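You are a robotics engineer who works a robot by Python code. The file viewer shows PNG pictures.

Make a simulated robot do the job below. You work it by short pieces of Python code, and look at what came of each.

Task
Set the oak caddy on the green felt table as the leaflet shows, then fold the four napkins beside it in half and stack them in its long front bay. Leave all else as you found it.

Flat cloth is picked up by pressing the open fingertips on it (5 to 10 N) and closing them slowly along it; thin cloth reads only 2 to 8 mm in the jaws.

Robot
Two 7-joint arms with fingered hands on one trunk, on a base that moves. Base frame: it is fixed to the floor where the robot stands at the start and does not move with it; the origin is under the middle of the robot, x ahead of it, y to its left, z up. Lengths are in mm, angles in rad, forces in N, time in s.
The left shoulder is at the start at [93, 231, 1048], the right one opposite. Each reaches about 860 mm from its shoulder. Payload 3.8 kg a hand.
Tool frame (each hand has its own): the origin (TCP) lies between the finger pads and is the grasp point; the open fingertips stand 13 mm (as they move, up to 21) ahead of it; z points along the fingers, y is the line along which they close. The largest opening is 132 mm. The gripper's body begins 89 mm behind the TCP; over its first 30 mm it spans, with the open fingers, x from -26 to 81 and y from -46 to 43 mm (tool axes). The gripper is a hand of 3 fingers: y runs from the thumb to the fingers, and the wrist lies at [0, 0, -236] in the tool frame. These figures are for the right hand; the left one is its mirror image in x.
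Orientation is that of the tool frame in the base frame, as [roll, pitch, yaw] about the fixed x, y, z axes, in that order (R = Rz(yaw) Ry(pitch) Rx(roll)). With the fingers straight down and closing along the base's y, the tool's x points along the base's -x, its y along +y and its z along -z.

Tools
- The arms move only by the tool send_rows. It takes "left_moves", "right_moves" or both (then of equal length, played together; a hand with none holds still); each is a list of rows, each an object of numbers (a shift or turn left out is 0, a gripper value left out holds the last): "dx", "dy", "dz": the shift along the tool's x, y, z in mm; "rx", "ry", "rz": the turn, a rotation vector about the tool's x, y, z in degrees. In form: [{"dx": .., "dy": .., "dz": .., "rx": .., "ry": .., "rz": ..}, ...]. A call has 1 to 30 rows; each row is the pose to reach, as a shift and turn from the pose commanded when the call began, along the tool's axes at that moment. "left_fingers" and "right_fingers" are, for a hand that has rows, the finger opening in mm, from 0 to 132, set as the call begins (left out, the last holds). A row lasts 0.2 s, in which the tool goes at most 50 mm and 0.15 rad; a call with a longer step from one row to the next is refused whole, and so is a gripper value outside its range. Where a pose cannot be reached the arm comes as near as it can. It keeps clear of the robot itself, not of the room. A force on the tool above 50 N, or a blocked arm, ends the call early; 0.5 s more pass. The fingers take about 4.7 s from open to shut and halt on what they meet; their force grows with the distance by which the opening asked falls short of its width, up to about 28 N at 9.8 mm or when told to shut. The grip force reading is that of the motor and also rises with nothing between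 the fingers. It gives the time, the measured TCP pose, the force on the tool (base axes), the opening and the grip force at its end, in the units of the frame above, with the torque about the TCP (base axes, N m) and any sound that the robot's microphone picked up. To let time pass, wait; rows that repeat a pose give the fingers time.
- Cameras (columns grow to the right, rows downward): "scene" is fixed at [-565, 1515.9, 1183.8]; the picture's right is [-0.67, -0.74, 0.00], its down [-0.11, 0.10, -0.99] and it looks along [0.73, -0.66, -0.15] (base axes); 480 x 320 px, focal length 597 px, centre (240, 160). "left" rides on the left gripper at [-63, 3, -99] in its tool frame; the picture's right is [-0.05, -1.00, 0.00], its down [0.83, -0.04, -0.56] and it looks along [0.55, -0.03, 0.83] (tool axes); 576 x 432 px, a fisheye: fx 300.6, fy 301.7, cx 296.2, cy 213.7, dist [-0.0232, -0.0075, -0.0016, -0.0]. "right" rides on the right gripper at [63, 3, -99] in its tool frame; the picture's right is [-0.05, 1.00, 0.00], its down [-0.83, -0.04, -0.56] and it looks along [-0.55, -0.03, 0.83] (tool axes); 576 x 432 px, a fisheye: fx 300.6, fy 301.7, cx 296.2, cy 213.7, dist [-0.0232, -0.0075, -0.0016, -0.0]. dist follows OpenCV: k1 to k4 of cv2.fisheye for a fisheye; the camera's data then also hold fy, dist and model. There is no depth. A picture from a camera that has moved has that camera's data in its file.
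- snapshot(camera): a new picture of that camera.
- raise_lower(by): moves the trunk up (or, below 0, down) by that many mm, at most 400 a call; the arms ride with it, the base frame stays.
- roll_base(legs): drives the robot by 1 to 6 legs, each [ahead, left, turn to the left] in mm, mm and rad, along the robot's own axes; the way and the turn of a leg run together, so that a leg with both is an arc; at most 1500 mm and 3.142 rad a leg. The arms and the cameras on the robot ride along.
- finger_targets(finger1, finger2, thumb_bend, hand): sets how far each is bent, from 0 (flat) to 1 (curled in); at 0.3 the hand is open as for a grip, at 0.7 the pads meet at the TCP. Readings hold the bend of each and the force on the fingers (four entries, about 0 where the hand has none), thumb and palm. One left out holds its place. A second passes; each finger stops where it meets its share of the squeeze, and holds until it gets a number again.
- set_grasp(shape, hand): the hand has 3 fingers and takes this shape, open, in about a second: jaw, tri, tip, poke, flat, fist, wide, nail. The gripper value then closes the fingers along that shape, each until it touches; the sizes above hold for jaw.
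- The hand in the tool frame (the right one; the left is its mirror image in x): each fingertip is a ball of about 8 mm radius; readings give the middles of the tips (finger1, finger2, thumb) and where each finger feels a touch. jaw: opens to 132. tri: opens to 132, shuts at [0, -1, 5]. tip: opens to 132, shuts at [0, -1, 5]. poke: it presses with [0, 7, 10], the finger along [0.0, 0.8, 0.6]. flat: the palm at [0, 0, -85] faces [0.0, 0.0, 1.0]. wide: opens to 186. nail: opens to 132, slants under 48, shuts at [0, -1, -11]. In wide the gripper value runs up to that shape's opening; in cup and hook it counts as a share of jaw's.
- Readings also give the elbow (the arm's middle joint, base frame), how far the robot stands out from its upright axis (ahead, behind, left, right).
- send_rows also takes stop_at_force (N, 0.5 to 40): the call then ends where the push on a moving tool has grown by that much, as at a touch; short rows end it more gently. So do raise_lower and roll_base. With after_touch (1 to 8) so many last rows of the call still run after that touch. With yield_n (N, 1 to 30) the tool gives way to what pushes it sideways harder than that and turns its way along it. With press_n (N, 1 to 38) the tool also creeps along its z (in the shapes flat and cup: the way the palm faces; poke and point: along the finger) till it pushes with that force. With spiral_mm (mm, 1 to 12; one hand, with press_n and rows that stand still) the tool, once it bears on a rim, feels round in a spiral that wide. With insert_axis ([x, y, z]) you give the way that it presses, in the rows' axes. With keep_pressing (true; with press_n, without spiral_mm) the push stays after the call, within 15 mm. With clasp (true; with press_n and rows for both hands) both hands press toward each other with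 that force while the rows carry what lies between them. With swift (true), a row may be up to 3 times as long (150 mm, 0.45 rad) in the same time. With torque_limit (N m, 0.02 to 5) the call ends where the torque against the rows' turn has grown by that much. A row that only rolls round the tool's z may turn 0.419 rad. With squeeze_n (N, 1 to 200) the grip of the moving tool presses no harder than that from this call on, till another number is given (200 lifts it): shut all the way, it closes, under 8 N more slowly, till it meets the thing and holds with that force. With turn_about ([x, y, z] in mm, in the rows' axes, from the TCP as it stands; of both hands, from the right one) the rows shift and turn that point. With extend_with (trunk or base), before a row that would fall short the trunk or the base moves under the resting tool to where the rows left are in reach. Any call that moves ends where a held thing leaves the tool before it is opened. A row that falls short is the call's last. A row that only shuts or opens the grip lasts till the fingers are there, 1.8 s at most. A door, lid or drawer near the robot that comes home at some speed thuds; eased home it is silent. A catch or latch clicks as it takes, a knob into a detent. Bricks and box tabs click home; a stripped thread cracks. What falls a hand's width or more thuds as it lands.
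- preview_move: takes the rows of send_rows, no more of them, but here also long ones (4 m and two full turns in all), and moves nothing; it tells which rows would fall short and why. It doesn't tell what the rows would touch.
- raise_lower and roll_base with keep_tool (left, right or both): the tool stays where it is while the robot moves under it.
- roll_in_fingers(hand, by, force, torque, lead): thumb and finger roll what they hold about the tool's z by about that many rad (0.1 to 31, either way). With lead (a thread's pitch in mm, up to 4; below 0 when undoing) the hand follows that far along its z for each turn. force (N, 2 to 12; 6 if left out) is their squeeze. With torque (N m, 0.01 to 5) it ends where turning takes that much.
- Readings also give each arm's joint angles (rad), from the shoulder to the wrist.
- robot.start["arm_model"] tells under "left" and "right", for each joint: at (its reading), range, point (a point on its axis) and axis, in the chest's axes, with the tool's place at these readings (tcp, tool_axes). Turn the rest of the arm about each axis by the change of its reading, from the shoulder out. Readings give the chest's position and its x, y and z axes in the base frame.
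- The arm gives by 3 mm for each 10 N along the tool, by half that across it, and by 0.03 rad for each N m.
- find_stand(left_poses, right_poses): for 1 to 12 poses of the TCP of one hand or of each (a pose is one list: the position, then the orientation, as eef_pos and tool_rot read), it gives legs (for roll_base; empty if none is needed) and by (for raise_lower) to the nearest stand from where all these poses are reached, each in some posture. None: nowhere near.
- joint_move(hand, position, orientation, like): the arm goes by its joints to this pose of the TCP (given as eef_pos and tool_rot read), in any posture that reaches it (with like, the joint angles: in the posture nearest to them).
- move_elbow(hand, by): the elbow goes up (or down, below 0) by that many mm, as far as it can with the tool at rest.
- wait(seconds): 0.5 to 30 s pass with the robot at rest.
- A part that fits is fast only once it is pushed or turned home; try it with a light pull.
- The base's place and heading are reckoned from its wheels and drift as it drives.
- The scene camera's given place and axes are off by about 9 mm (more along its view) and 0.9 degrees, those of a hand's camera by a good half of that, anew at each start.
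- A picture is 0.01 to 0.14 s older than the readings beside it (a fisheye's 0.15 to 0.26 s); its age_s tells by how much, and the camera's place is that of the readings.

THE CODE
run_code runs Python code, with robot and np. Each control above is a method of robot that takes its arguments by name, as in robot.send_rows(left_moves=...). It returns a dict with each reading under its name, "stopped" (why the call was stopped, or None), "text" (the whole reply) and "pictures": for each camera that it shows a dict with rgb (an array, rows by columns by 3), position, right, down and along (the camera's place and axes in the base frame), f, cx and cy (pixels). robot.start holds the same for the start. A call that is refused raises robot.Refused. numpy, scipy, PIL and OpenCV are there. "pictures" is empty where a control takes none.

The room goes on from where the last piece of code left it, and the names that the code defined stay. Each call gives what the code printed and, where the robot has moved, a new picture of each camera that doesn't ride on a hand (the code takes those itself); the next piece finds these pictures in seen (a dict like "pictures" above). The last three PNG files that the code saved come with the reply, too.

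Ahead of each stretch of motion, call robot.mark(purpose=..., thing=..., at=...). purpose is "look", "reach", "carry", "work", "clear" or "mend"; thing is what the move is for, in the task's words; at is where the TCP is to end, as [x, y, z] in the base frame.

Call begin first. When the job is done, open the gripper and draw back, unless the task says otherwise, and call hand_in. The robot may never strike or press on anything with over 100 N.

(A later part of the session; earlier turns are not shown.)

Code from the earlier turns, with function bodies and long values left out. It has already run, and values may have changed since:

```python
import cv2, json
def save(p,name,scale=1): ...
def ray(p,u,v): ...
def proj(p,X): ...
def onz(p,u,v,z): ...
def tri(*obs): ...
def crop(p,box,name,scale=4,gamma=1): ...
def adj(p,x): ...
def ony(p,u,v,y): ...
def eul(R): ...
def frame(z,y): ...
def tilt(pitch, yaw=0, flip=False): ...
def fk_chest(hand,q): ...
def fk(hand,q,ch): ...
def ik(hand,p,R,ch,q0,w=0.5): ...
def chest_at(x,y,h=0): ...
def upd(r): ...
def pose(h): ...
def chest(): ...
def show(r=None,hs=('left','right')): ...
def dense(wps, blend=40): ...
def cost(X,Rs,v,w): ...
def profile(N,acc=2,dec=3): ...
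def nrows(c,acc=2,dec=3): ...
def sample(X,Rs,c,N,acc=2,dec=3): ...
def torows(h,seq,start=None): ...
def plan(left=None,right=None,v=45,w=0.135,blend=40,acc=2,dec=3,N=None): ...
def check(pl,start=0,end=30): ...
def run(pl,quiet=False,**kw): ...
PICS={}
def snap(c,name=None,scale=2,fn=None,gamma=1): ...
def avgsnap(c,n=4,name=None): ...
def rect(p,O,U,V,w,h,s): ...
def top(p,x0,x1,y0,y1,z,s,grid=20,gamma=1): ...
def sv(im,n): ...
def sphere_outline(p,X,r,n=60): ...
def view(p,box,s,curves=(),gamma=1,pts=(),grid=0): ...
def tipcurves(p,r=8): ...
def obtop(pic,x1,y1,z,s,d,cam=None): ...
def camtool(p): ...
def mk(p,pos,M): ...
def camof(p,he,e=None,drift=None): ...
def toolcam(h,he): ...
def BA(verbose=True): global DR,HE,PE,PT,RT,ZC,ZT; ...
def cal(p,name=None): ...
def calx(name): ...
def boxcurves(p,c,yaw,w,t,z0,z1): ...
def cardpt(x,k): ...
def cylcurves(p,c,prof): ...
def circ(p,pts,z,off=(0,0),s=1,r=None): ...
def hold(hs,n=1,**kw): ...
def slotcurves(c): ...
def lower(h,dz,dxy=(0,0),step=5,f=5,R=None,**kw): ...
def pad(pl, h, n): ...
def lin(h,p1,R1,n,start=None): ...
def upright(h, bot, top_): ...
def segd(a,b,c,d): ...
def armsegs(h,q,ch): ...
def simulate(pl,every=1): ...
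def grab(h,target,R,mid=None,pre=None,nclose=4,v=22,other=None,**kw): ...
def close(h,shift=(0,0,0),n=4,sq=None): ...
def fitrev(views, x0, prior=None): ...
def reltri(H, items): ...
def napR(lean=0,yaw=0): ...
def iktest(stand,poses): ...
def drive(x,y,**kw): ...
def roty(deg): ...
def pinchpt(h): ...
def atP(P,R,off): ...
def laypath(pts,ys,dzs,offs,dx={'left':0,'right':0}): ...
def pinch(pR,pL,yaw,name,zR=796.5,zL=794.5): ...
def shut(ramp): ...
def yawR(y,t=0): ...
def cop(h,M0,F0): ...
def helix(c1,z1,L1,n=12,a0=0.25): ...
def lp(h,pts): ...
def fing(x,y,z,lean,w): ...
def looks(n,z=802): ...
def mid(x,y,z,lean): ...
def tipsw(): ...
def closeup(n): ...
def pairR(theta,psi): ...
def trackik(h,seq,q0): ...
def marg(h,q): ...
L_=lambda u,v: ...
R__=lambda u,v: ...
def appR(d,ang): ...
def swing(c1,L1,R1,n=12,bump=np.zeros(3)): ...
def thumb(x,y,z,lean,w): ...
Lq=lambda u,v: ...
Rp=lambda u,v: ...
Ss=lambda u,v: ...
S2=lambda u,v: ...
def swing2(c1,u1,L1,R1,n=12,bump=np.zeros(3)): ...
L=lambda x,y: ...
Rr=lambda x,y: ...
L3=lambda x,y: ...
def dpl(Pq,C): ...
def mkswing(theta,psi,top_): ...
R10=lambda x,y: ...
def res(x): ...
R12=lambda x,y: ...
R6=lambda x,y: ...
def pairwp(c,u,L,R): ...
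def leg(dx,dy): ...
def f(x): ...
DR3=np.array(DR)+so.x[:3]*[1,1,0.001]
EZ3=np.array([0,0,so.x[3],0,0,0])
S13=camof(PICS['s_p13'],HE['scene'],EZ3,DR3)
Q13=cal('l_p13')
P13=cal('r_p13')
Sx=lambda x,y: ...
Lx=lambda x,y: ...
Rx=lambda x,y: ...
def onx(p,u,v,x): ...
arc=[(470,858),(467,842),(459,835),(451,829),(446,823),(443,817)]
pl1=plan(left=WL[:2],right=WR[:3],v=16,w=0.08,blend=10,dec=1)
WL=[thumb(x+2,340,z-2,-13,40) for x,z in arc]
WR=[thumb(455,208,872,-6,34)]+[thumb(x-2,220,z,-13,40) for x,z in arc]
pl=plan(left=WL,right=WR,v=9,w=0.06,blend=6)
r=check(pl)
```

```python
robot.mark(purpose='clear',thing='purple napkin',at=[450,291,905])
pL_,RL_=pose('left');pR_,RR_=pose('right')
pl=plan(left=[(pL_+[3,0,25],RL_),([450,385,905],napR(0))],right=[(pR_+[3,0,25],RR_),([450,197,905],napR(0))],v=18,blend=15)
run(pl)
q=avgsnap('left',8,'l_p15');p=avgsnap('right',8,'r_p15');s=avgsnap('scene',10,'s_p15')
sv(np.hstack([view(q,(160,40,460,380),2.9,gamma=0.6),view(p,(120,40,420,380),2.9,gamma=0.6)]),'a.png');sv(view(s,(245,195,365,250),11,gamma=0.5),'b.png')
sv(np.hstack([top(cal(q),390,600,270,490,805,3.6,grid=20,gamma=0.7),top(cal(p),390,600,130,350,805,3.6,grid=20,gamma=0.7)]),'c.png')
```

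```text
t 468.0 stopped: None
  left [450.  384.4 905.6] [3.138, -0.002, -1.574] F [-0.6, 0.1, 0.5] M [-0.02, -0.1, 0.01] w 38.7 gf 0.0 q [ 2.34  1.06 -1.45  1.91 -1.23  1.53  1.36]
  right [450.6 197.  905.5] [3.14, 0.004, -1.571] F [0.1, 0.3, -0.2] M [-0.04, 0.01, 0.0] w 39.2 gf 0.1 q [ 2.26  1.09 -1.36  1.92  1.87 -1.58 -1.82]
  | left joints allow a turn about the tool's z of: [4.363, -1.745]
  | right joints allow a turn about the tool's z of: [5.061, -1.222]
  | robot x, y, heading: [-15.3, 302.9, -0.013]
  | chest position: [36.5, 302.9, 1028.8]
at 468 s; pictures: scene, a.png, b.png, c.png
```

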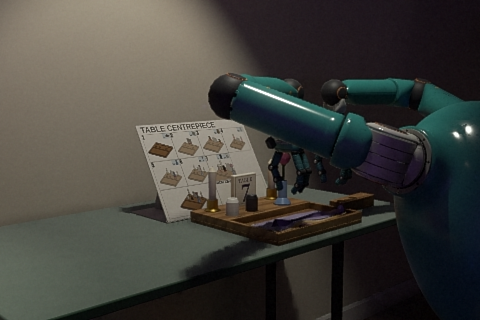

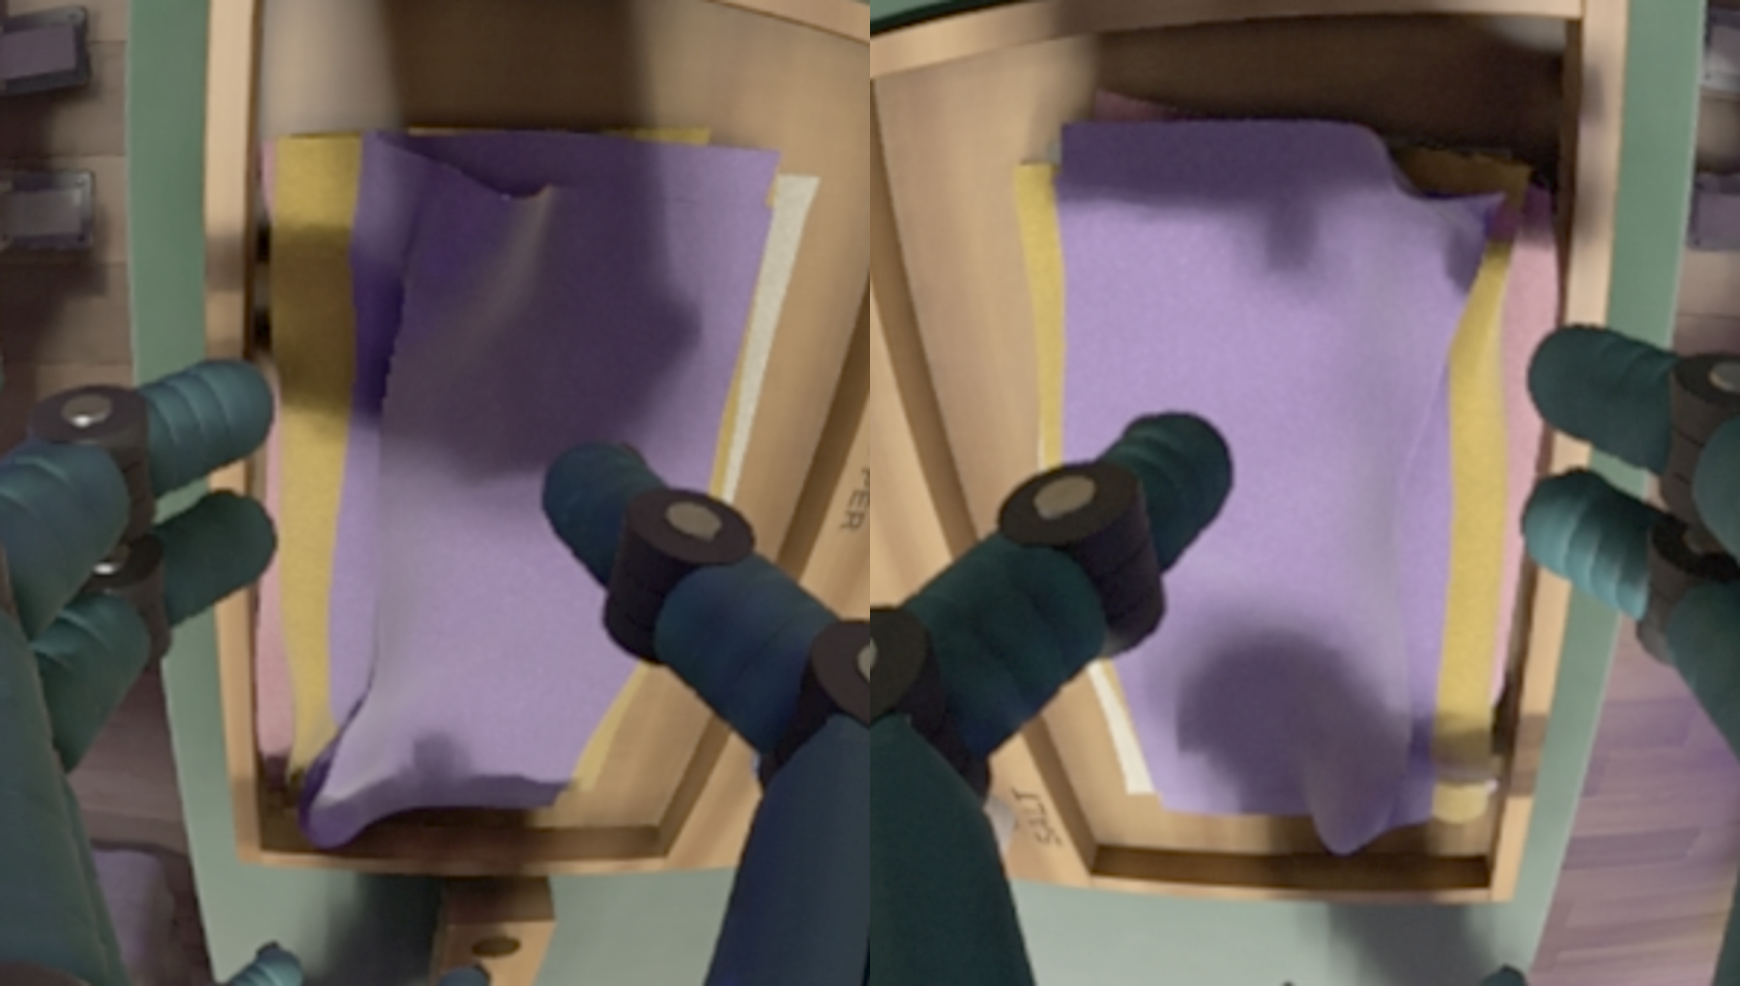

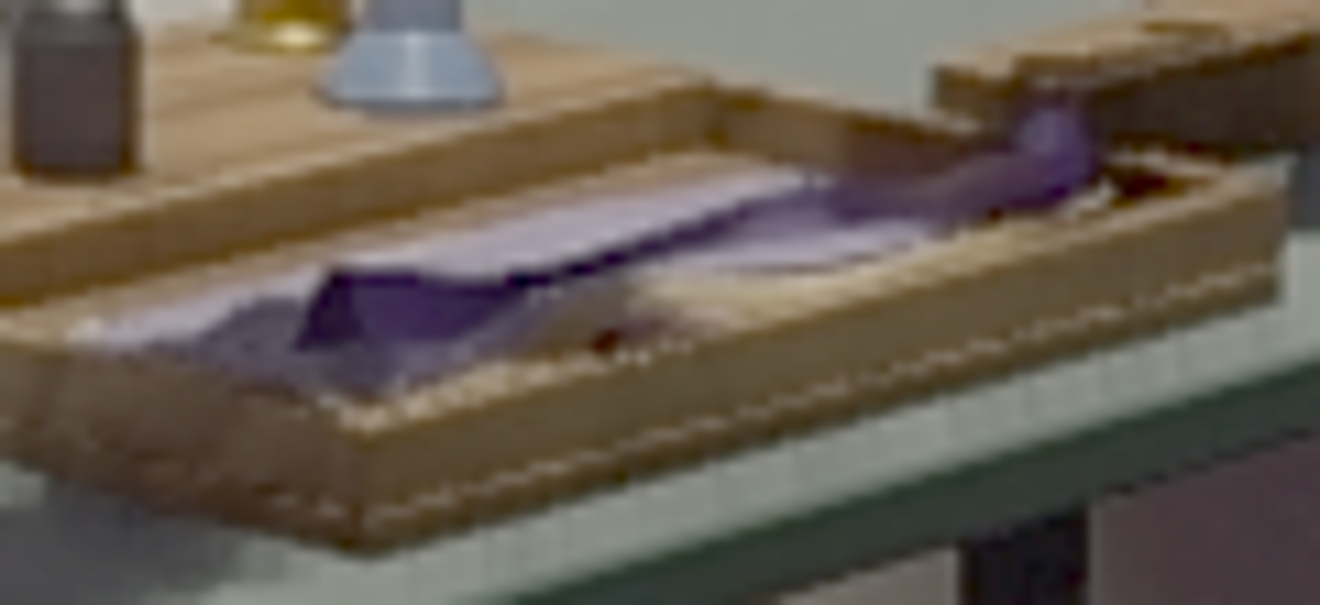

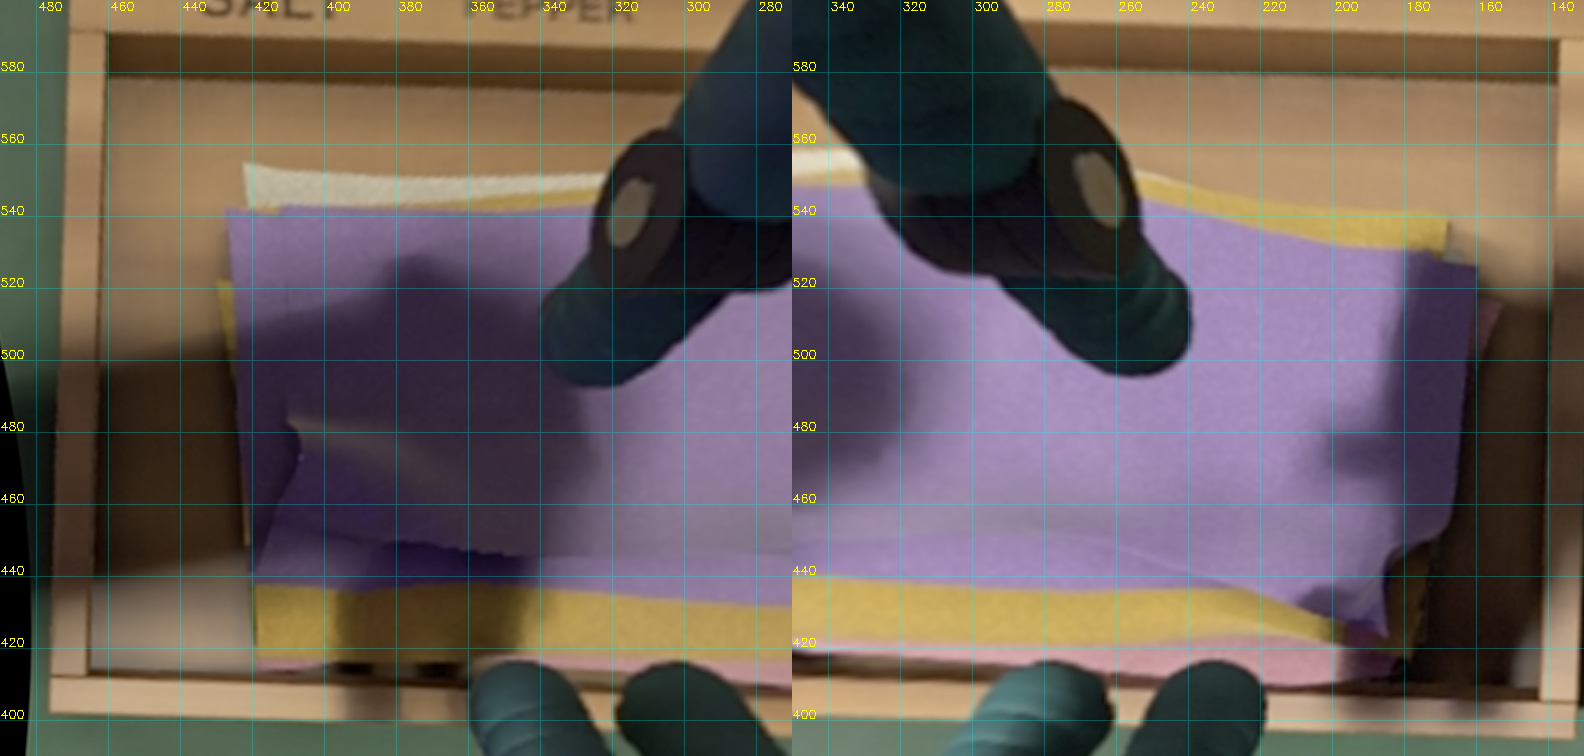

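```python
robot.mark(purpose='clear',thing='napkins',at=[375,291,1030])
pl=plan(left=[([375,430,1030],napR(12))],right=[([375,152,1030],napR(12))],v=26);r=check(pl)
if 'every row is in reach' in r['text']: run(pl,left_fingers=100,right_fingers=100,squeeze_n=200)
q=avgsnap('left',8,'l_fin');p=avgsnap('right',8,'r_fin');s=avgsnap('scene',12,'s_fin')
sv(np.hstack([view(q,(140,40,576,400),2.1,gamma=0.7),view(p,(0,40,436,400),2.1,gamma=0.7)]),'a.png');sv(view(s,(125,110,385,255),5.5,gamma=0.55),'b.png')
sv(np.hstack([top(cal(q),380,800,110,500,812,2.2,grid=0,gamma=0.7),top(cal(p),380,800,110,500,812,2.2,grid=0,gamma=0.7)]),'c.png')
```

```text
rows 9 preview: every row is in reach
left fingertips at the last pose, as now bent (base frame): [[348.0, 442.0, 1019.0], [348.0, 418.0, 1019.0], [404.0, 430.0, 1031.0]]
right fingertips at the last pose, as now bent (base frame): [[348.0, 140.0, 1019.0], [348.0, 164.0, 1019.0], [403.0, 152.0, 1032.0]]
t 470.2 stopped: None
  left [ 374.1  429.8 1029.9] [-2.936, 0.002, -1.575] F [-0.3, 0.1, 0.2] M [-0.03, -0.06, -0.01] w 97.5 gf 0.2 q [ 2.61  1.29 -1.29  2.17 -1.07  1.68  1.5 ]
  right [ 373.6  151.8 1029.8] [-2.933, -0.002, -1.578] F [-0.1, 0.3, 0.1] M [-0.04, -0.01, -0.02] w 100.1 gf 0.0 q [ 2.52  1.33 -1.18  2.18  2.05 -1.74 -1.67]
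  | left joints allow a turn about the tool's z of: [4.538, -1.571]
  | right joints allow a turn about the tool's z of: [4.712, -1.396]
  | robot x, y, heading: [-15.2, 302.9, -0.013]
  | chest position: [36.6, 302.7, 1028.1]
at 470 s; pictures: scene, a.png, b.png, c.png
```

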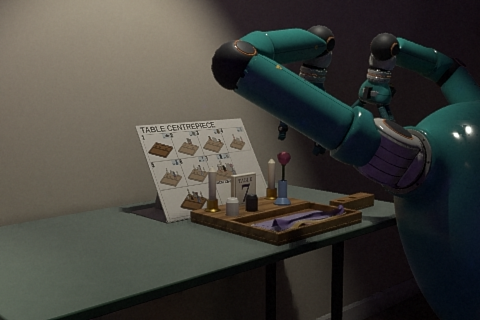

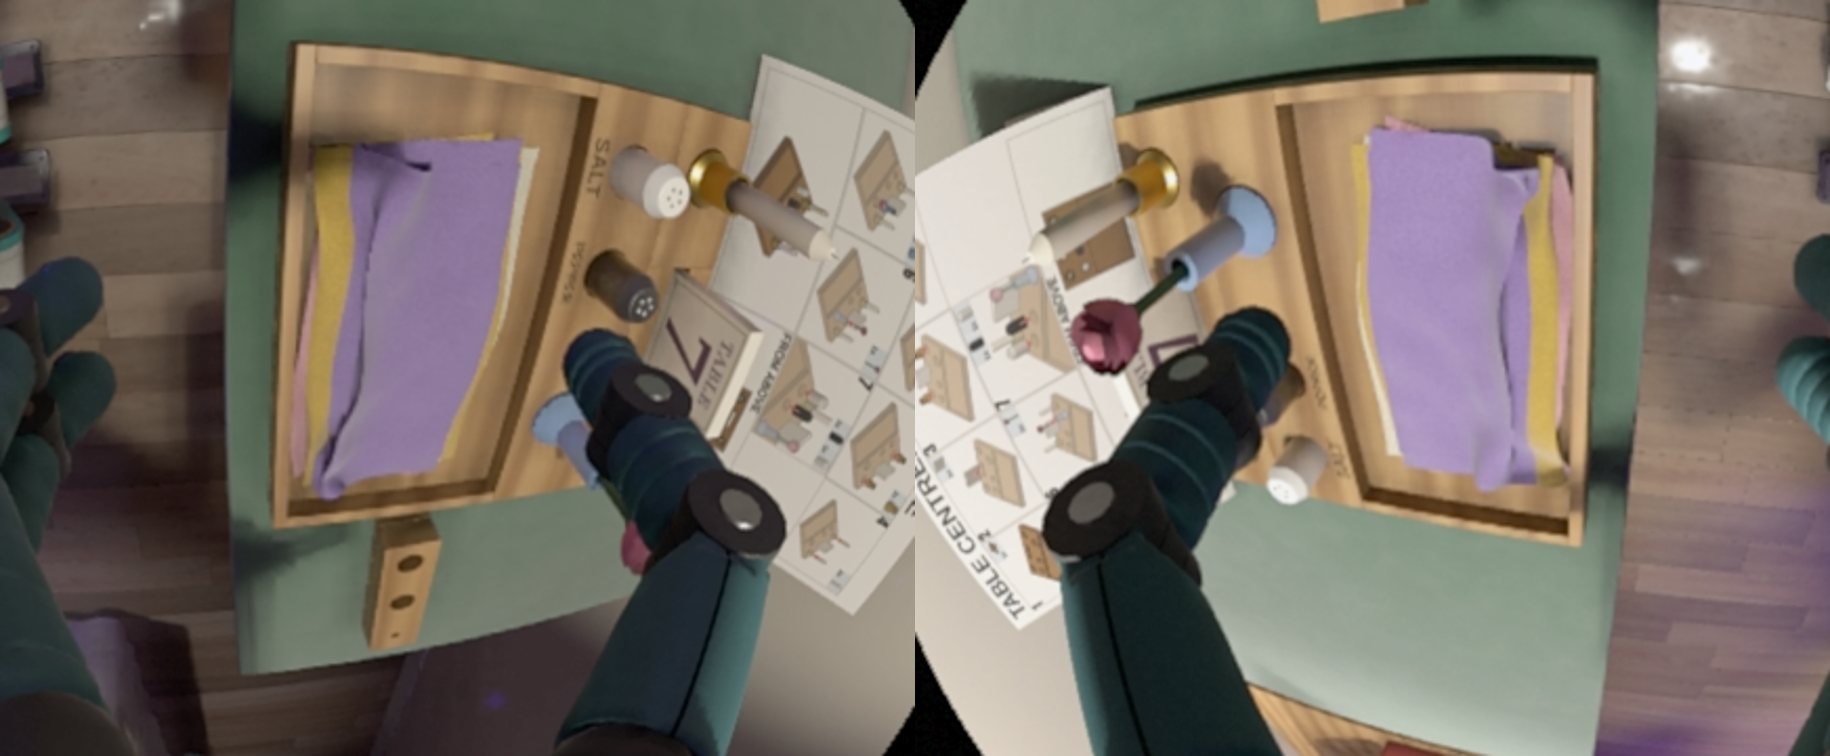

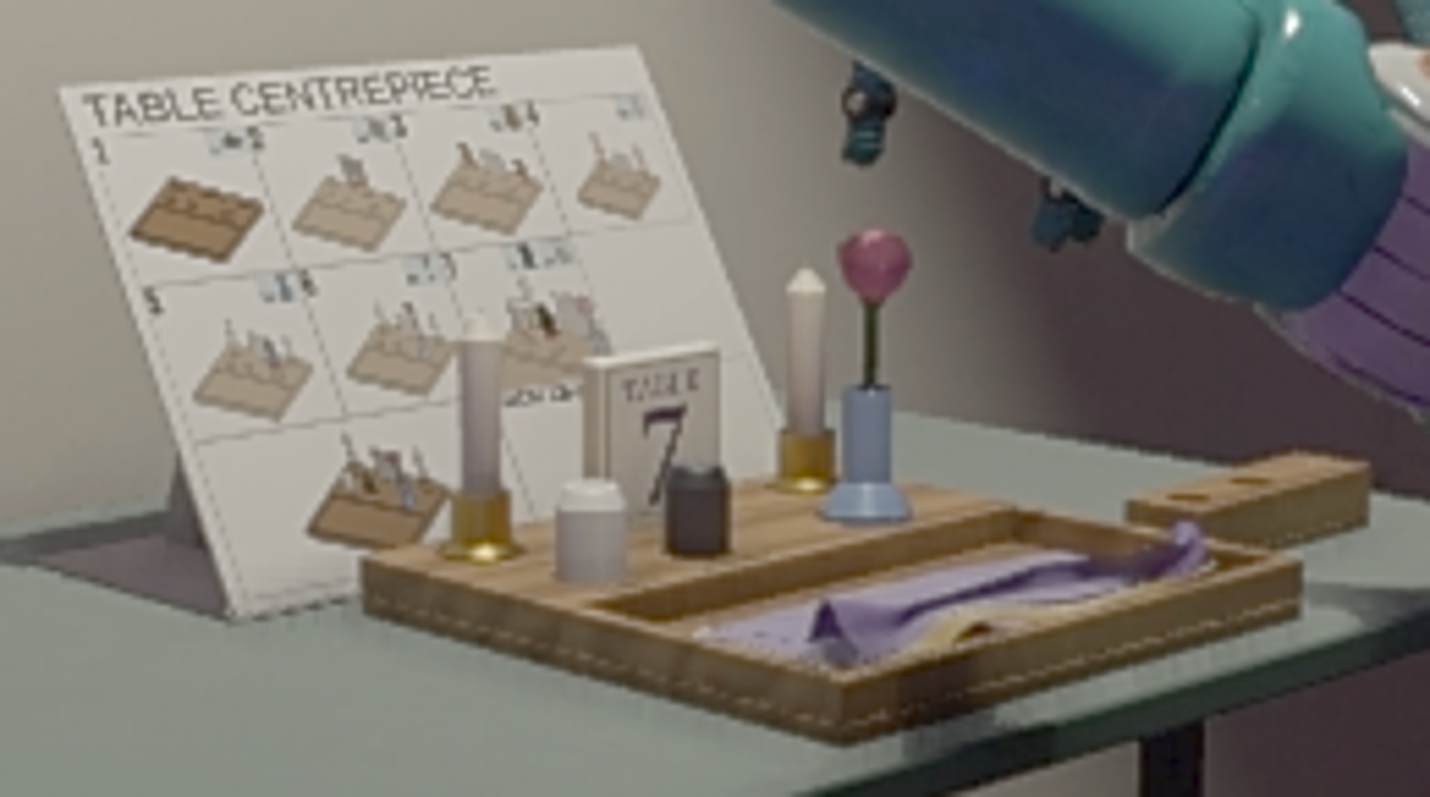

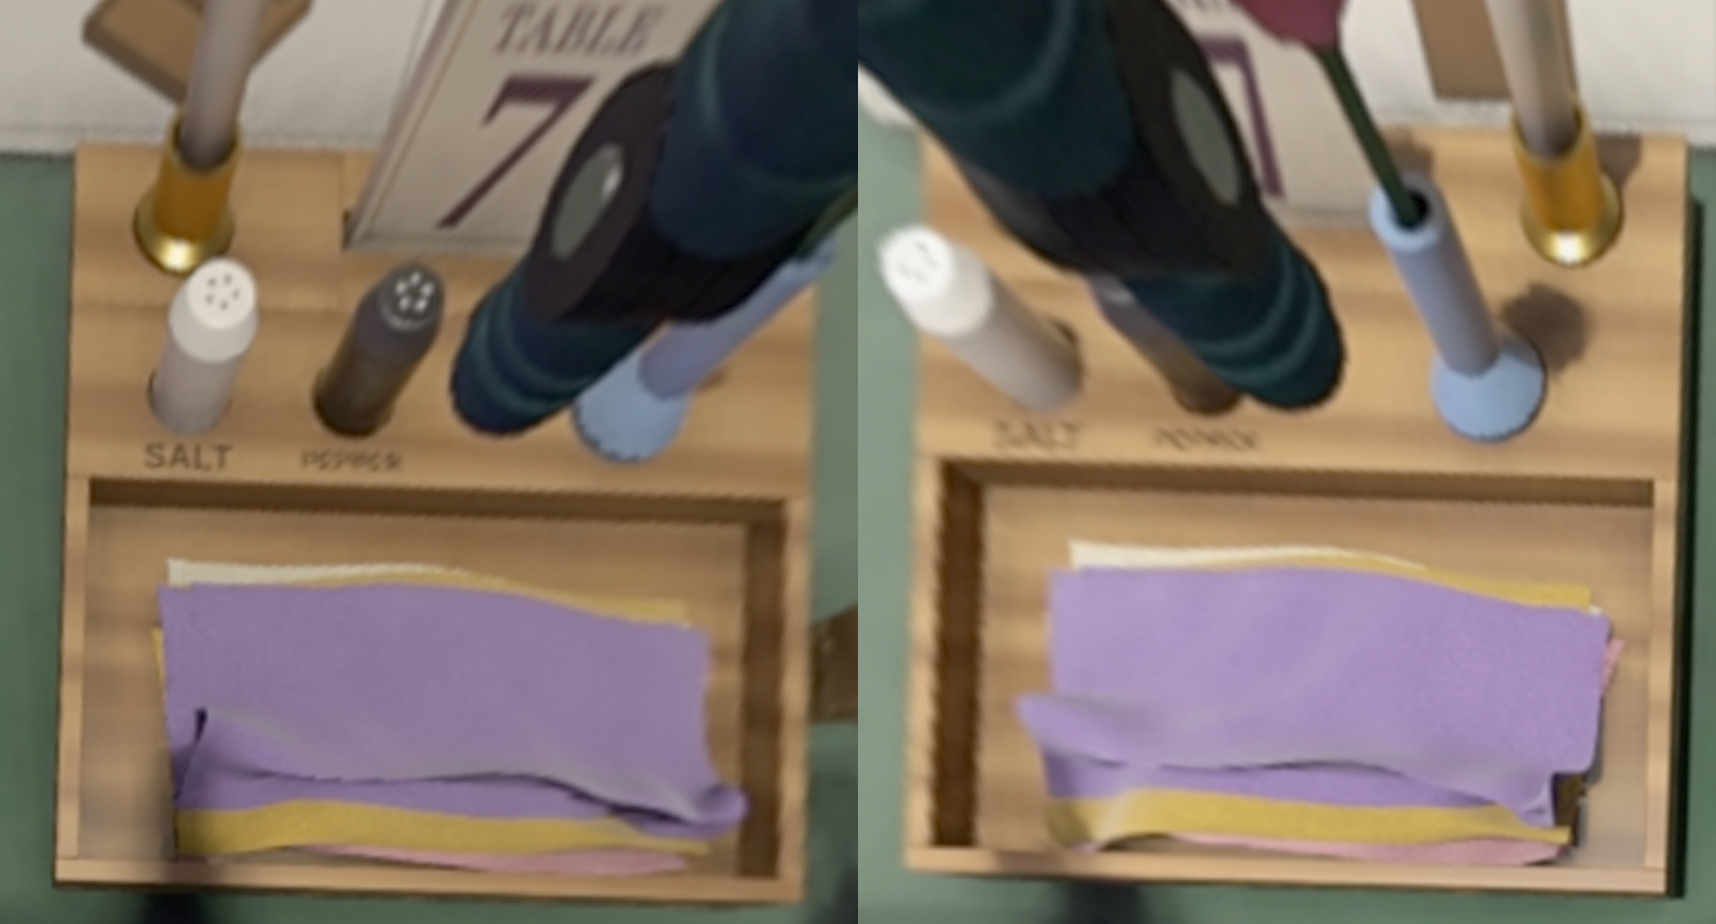

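```python
SF=camof(PICS['s_fin'],HE['scene'],EZ3,DR3);QF=cal('l_fin');PF=cal('r_fin');Q15=cal('l_p15');P15=cal('r_p15')
Sx=lambda x,y:(125+x/5.5,110+y/5.5);L15=lambda x,y:(160+x/2.9,40+y/2.9);R15=lambda x,y:(120+(x-870)/2.9,40+y/2.9)
print('ear',tri((Q15,*L15(328,845)),(SF,*Sx(1187,522))),tri((Q15,*L15(328,845)),(P15,*R15(1470,200))))
print('tuck',tri((Q15,*L15(515,197)),(SF,*Sx(825,600))),tri((Q15,*L15(515,197)),(P15,*R15(1345,853))))
out=[onz(Q15,*L15(*a),z) for a,z in[((365,132),811),((778,152),802),((735,400),803),((348,400),815),((333,640),812)]]+[onz(P15,*R15(*a),z) for a,z in[((1062,124),801),((1062,400),803),((1370,125),805),((1503,193),826),((1448,400),812)]]
out=np.array(out);print(out.round(0).tolist())
from scipy.spatial import ConvexHull
print('hull/flat',ConvexHull(out[:,:2]).volume/(248*253), cv2.minAreaRect(out[:,:2].astype(np.float32)))
sv(view(PICS['s_fin'],(255,196,355,240),14,gamma=0.5),'a.png');sv(np.hstack([view(PICS['r_p15'],(270,65,370,165),8,gamma=0.55),view(PICS['l_p15'],(240,265,340,365),8,gamma=0.55)]),'b.png')
```

```text
ear (array([432.13, 184.24, 832.66]), [1.3, 1.3]) (array([432.82, 180.03, 828.37]), [0.4, 0.4])
tuck (array([472.3 , 411.79, 826.01]), [0.4, 0.4]) (array([473.69, 411.49, 826.06]), [1.6, 1.6])
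[[439.0, 422.0, 811.0], [543.0, 427.0, 802.0], [545.0, 355.0, 803.0], [437.0, 354.0, 815.0], [434.0, 270.0, 812.0], [527.0, 160.0, 801.0], [541.0, 234.0, 803.0], [454.0, 167.0, 805.0], [426.0, 179.0, 826.0], [437.0, 235.0, 812.0]]
hull/flat 0.44824460504400276 ((488.25518798828125, 295.8472900390625), (267.146484375, 112.16887664794922), 87.0530014038086)
at 470 s; pictures: a.png, b.png
```

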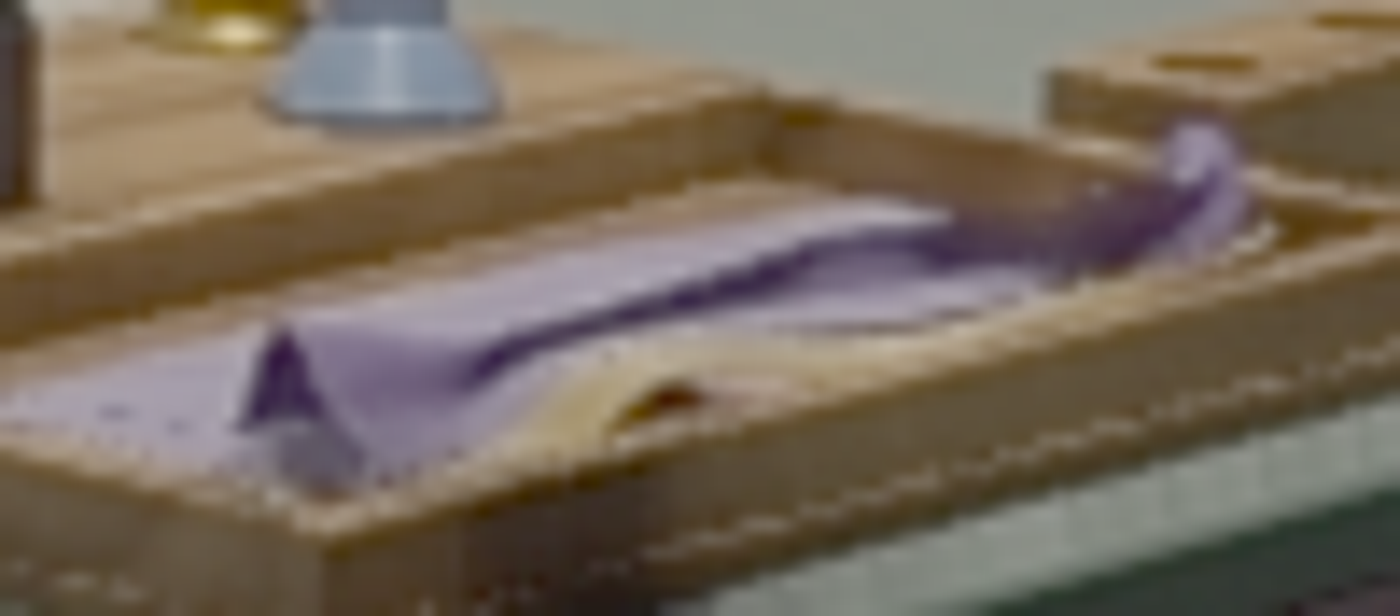

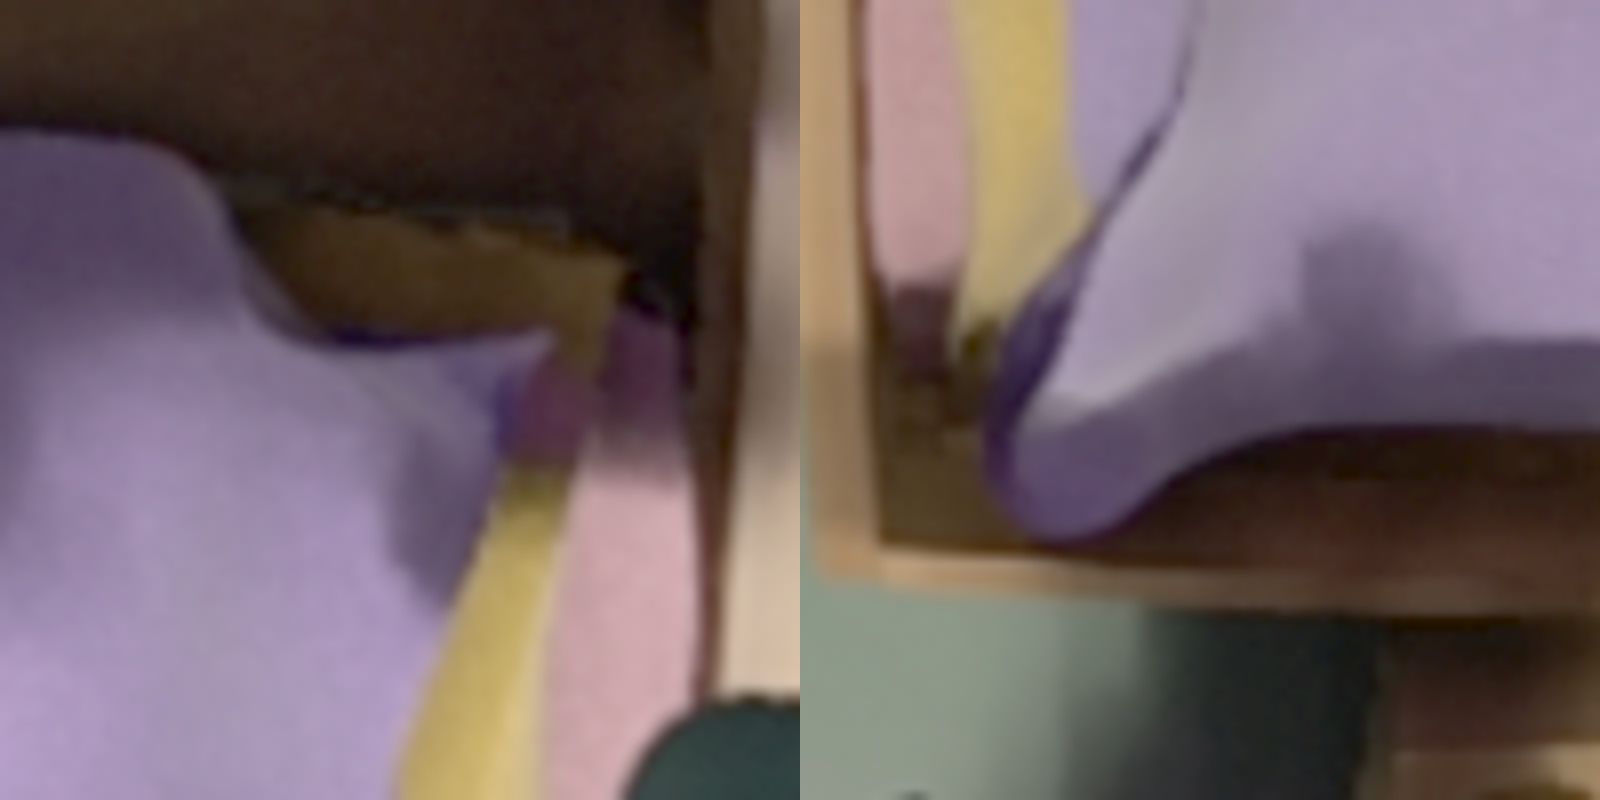

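```python
WL=[thumb(480,412,900,-6,40)]+[thumb(x,408,z,-13,40) for x,z in[(488,850),(484,832),(474,823),(465,816),(461,811)]]
WR=[thumb(445,178,900,-6,40)]+[thumb(x,184,z,-13,40) for x,z in[(448,856),(443,840),(435,830),(430,822),(428,816)]]
plA=plan(left=WL[:2],right=WR[:2],v=26,w=0.1,blend=25,dec=1)
last={h:plA[h][-1] for h in plA}
def interp(a,bs,step):
    out=[];p,R=a
    for q,R2 in bs:
        n=max(1,int(round(np.linalg.norm(q-p)/step)))
        out+=[(p+(q-p)*(i+1)/n,R2) for i in range(n)];p=q
    return out
tl=interp(last['left'],WL[2:],9);tr=interp(last['right'],WR[2:],9);n=max(len(tl),len(tr))+2
pl={'left':list(plA['left'])+tl+[tl[-1]]*(n-len(tl)),'right':list(plA['right'])+tr+[tr[-1]]*(n-len(tr))}
r=check(pl)
if 'every row is in reach' in r['text']:
    robot.mark(purpose='work',thing='purple napkin',at=[416,296,824]);run(pl,left_fingers=40,right_fingers=40);tipsw();looks('_p16',808)
```

```text
rows 16 preview: every row is in reach
left fingertips at the last pose, as now bent (base frame): [[379.0, 420.0, 828.0], [380.0, 396.0, 829.0], [493.0, 408.0, 805.0]]
right fingertips at the last pose, as now bent (base frame): [[345.0, 172.0, 833.0], [345.0, 196.0, 834.0], [459.0, 185.0, 808.0]]
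t 473.5 stopped: None
  left [436.3 407.9 821.9] [2.925, 0.0, -1.567] F [-0.5, -0.2, 0.2] M [0.04, -0.1, -0.01] w 39.8 gf 0.2 q [ 2.15  1.05 -1.51  1.85 -1.21  1.48  1.24]
  right [402.7 184.7 826.3] [2.921, 0.0, -1.569] F [-0.2, 0.2, 0.3] M [-0.02, -0.04, 0.02] w 39.6 gf 0.2 q [ 2.09  1.09 -1.41  1.97  1.91 -1.52 -1.83]
  | left joints allow a turn about the tool's z of: [4.189, -2.269]
  | right joints allow a turn about the tool's z of: [5.411, -1.222]
  | robot x, y, heading: [-15.2, 302.9, -0.013]
  | chest position: [36.1, 302.7, 1029.1]
left [[408.3, 420.2, 822.5], [409.0, 396.1, 822.9], [464.0, 408.4, 811.8]] [0.0, 0.0, 0.1, 0.1, 0.0, 0.0]
right [[374.0, 172.7, 827.6], [374.1, 196.4, 827.8], [430.1, 184.3, 815.9]] [0.0, 0.1, 0.0, 0.0, 0.1, 0.0]
at 474 s; pictures: scene, a.png, b.png, c.png
```

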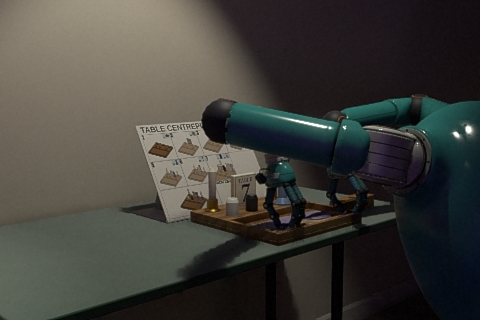

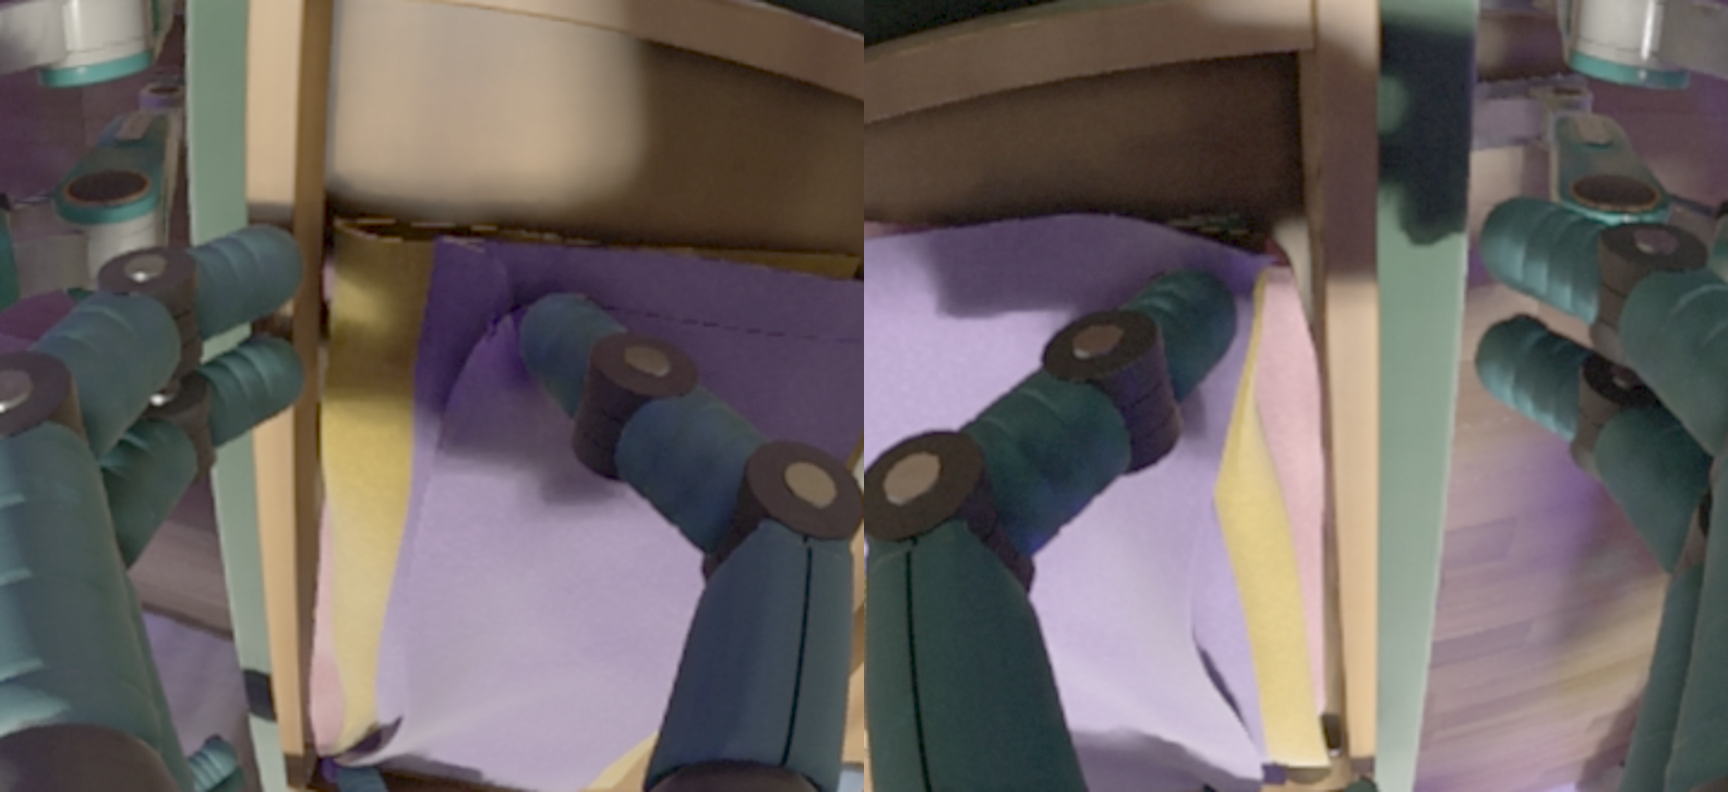

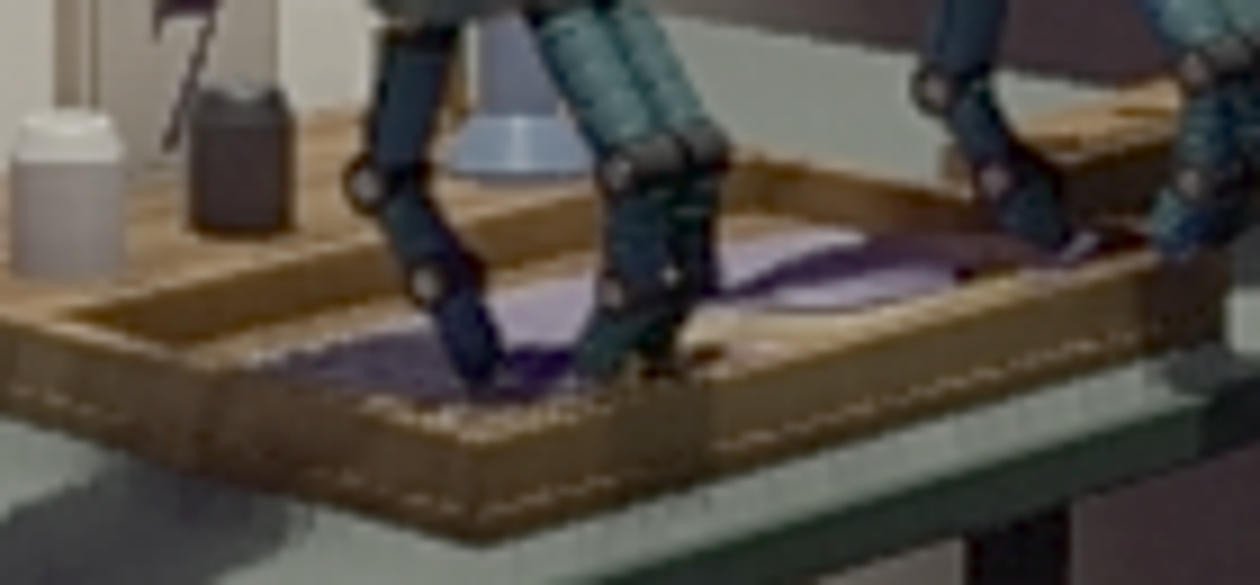

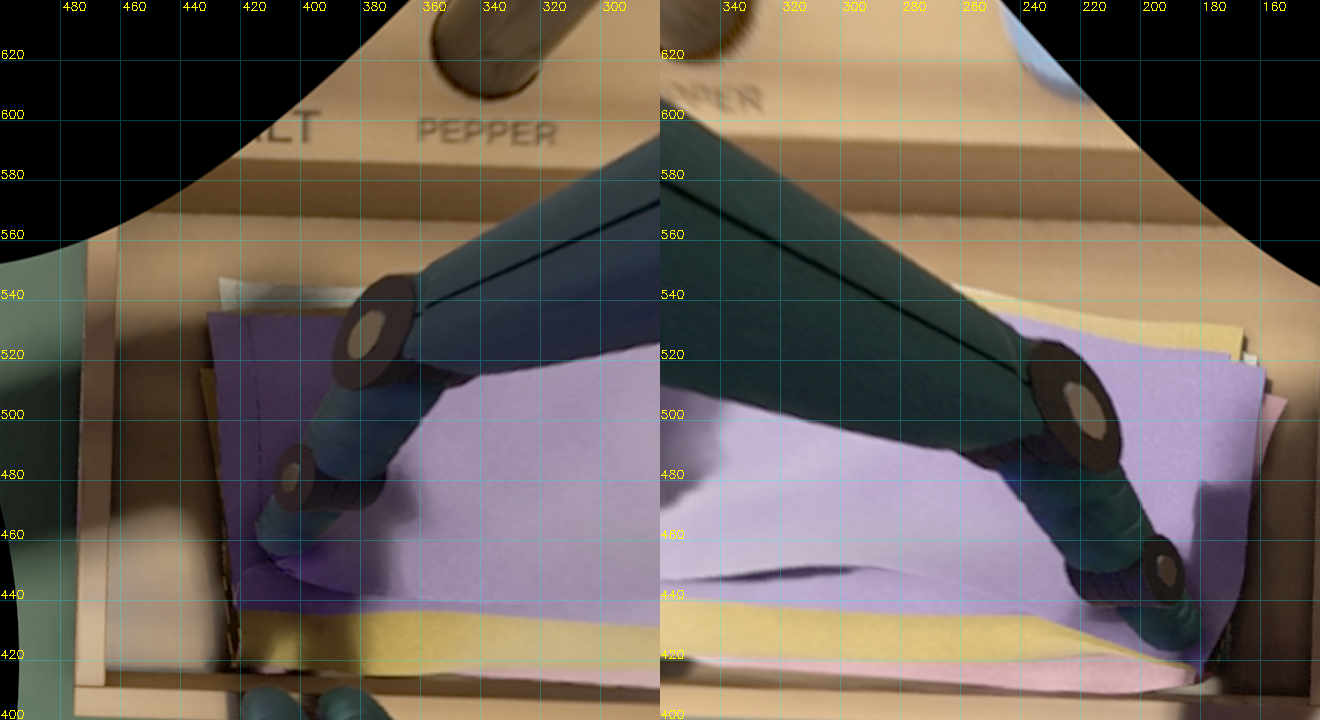

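```python
robot.mark(purpose='clear',thing='napkins',at=[375,291,1030])
pL_,RL_=pose('left');pR_,RR_=pose('right')
pl=plan(left=[(pL_+[2,0,45],RL_),([375,430,1030],napR(12))],right=[(pR_+[2,0,45],RR_),([375,152,1030],napR(12))],v=26,w=0.1,blend=25,acc=2);r=check(pl)
if 'every row is in reach' in r['text']: run(pl,left_fingers=90,right_fingers=90)
q=avgsnap('left',8,'l_fin2');p=avgsnap('right',8,'r_fin2');s=avgsnap('scene',12,'s_fin2')
sv(np.hstack([view(q,(140,40,576,400),2.1,gamma=0.7),view(p,(0,40,436,400),2.1,gamma=0.7)]),'a.png');sv(view(s,(175,140,385,255),7,gamma=0.55),'b.png')
sv(np.hstack([top(cal(q),380,680,110,500,806,2.2,grid=0,gamma=0.7),top(cal(p),380,680,110,500,806,2.2,grid=0,gamma=0.7)]),'c.png')
```

```text
rows 11 preview: every row is in reach
left fingertips at the last pose, as now bent (base frame): [[350.0, 442.0, 1020.0], [350.0, 418.0, 1020.0], [405.0, 430.0, 1032.0]]
right fingertips at the last pose, as now bent (base frame): [[349.0, 139.0, 1019.0], [349.0, 163.0, 1019.0], [405.0, 151.0, 1032.0]]
t 476.2 stopped: None
  left [ 376.   430.8 1030.3] [-2.932, 0.0, -1.565] F [-0.5, -0.2, 0.4] M [0.03, -0.08, 0.01] w 85.6 gf 0.1 q [ 2.62  1.29 -1.29  2.17 -1.08  1.68  1.51]
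  right [ 375.8  151.3 1030.6] [-2.935, -0.005, -1.567] F [-0.4, 0.2, 0.0] M [-0.02, -0.07, -0.01] w 85.8 gf 0.0 q [ 2.52  1.33 -1.2   2.17  2.05 -1.74 -1.69]
  | left joints allow a turn about the tool's z of: [4.538, -1.571]
  | right joints allow a turn about the tool's z of: [4.712, -1.396]
  | robot x, y, heading: [-15.2, 302.9, -0.013]
  | chest position: [36.7, 302.7, 1027.9]
at 476 s; pictures: scene, a.png, b.png, c.png
```

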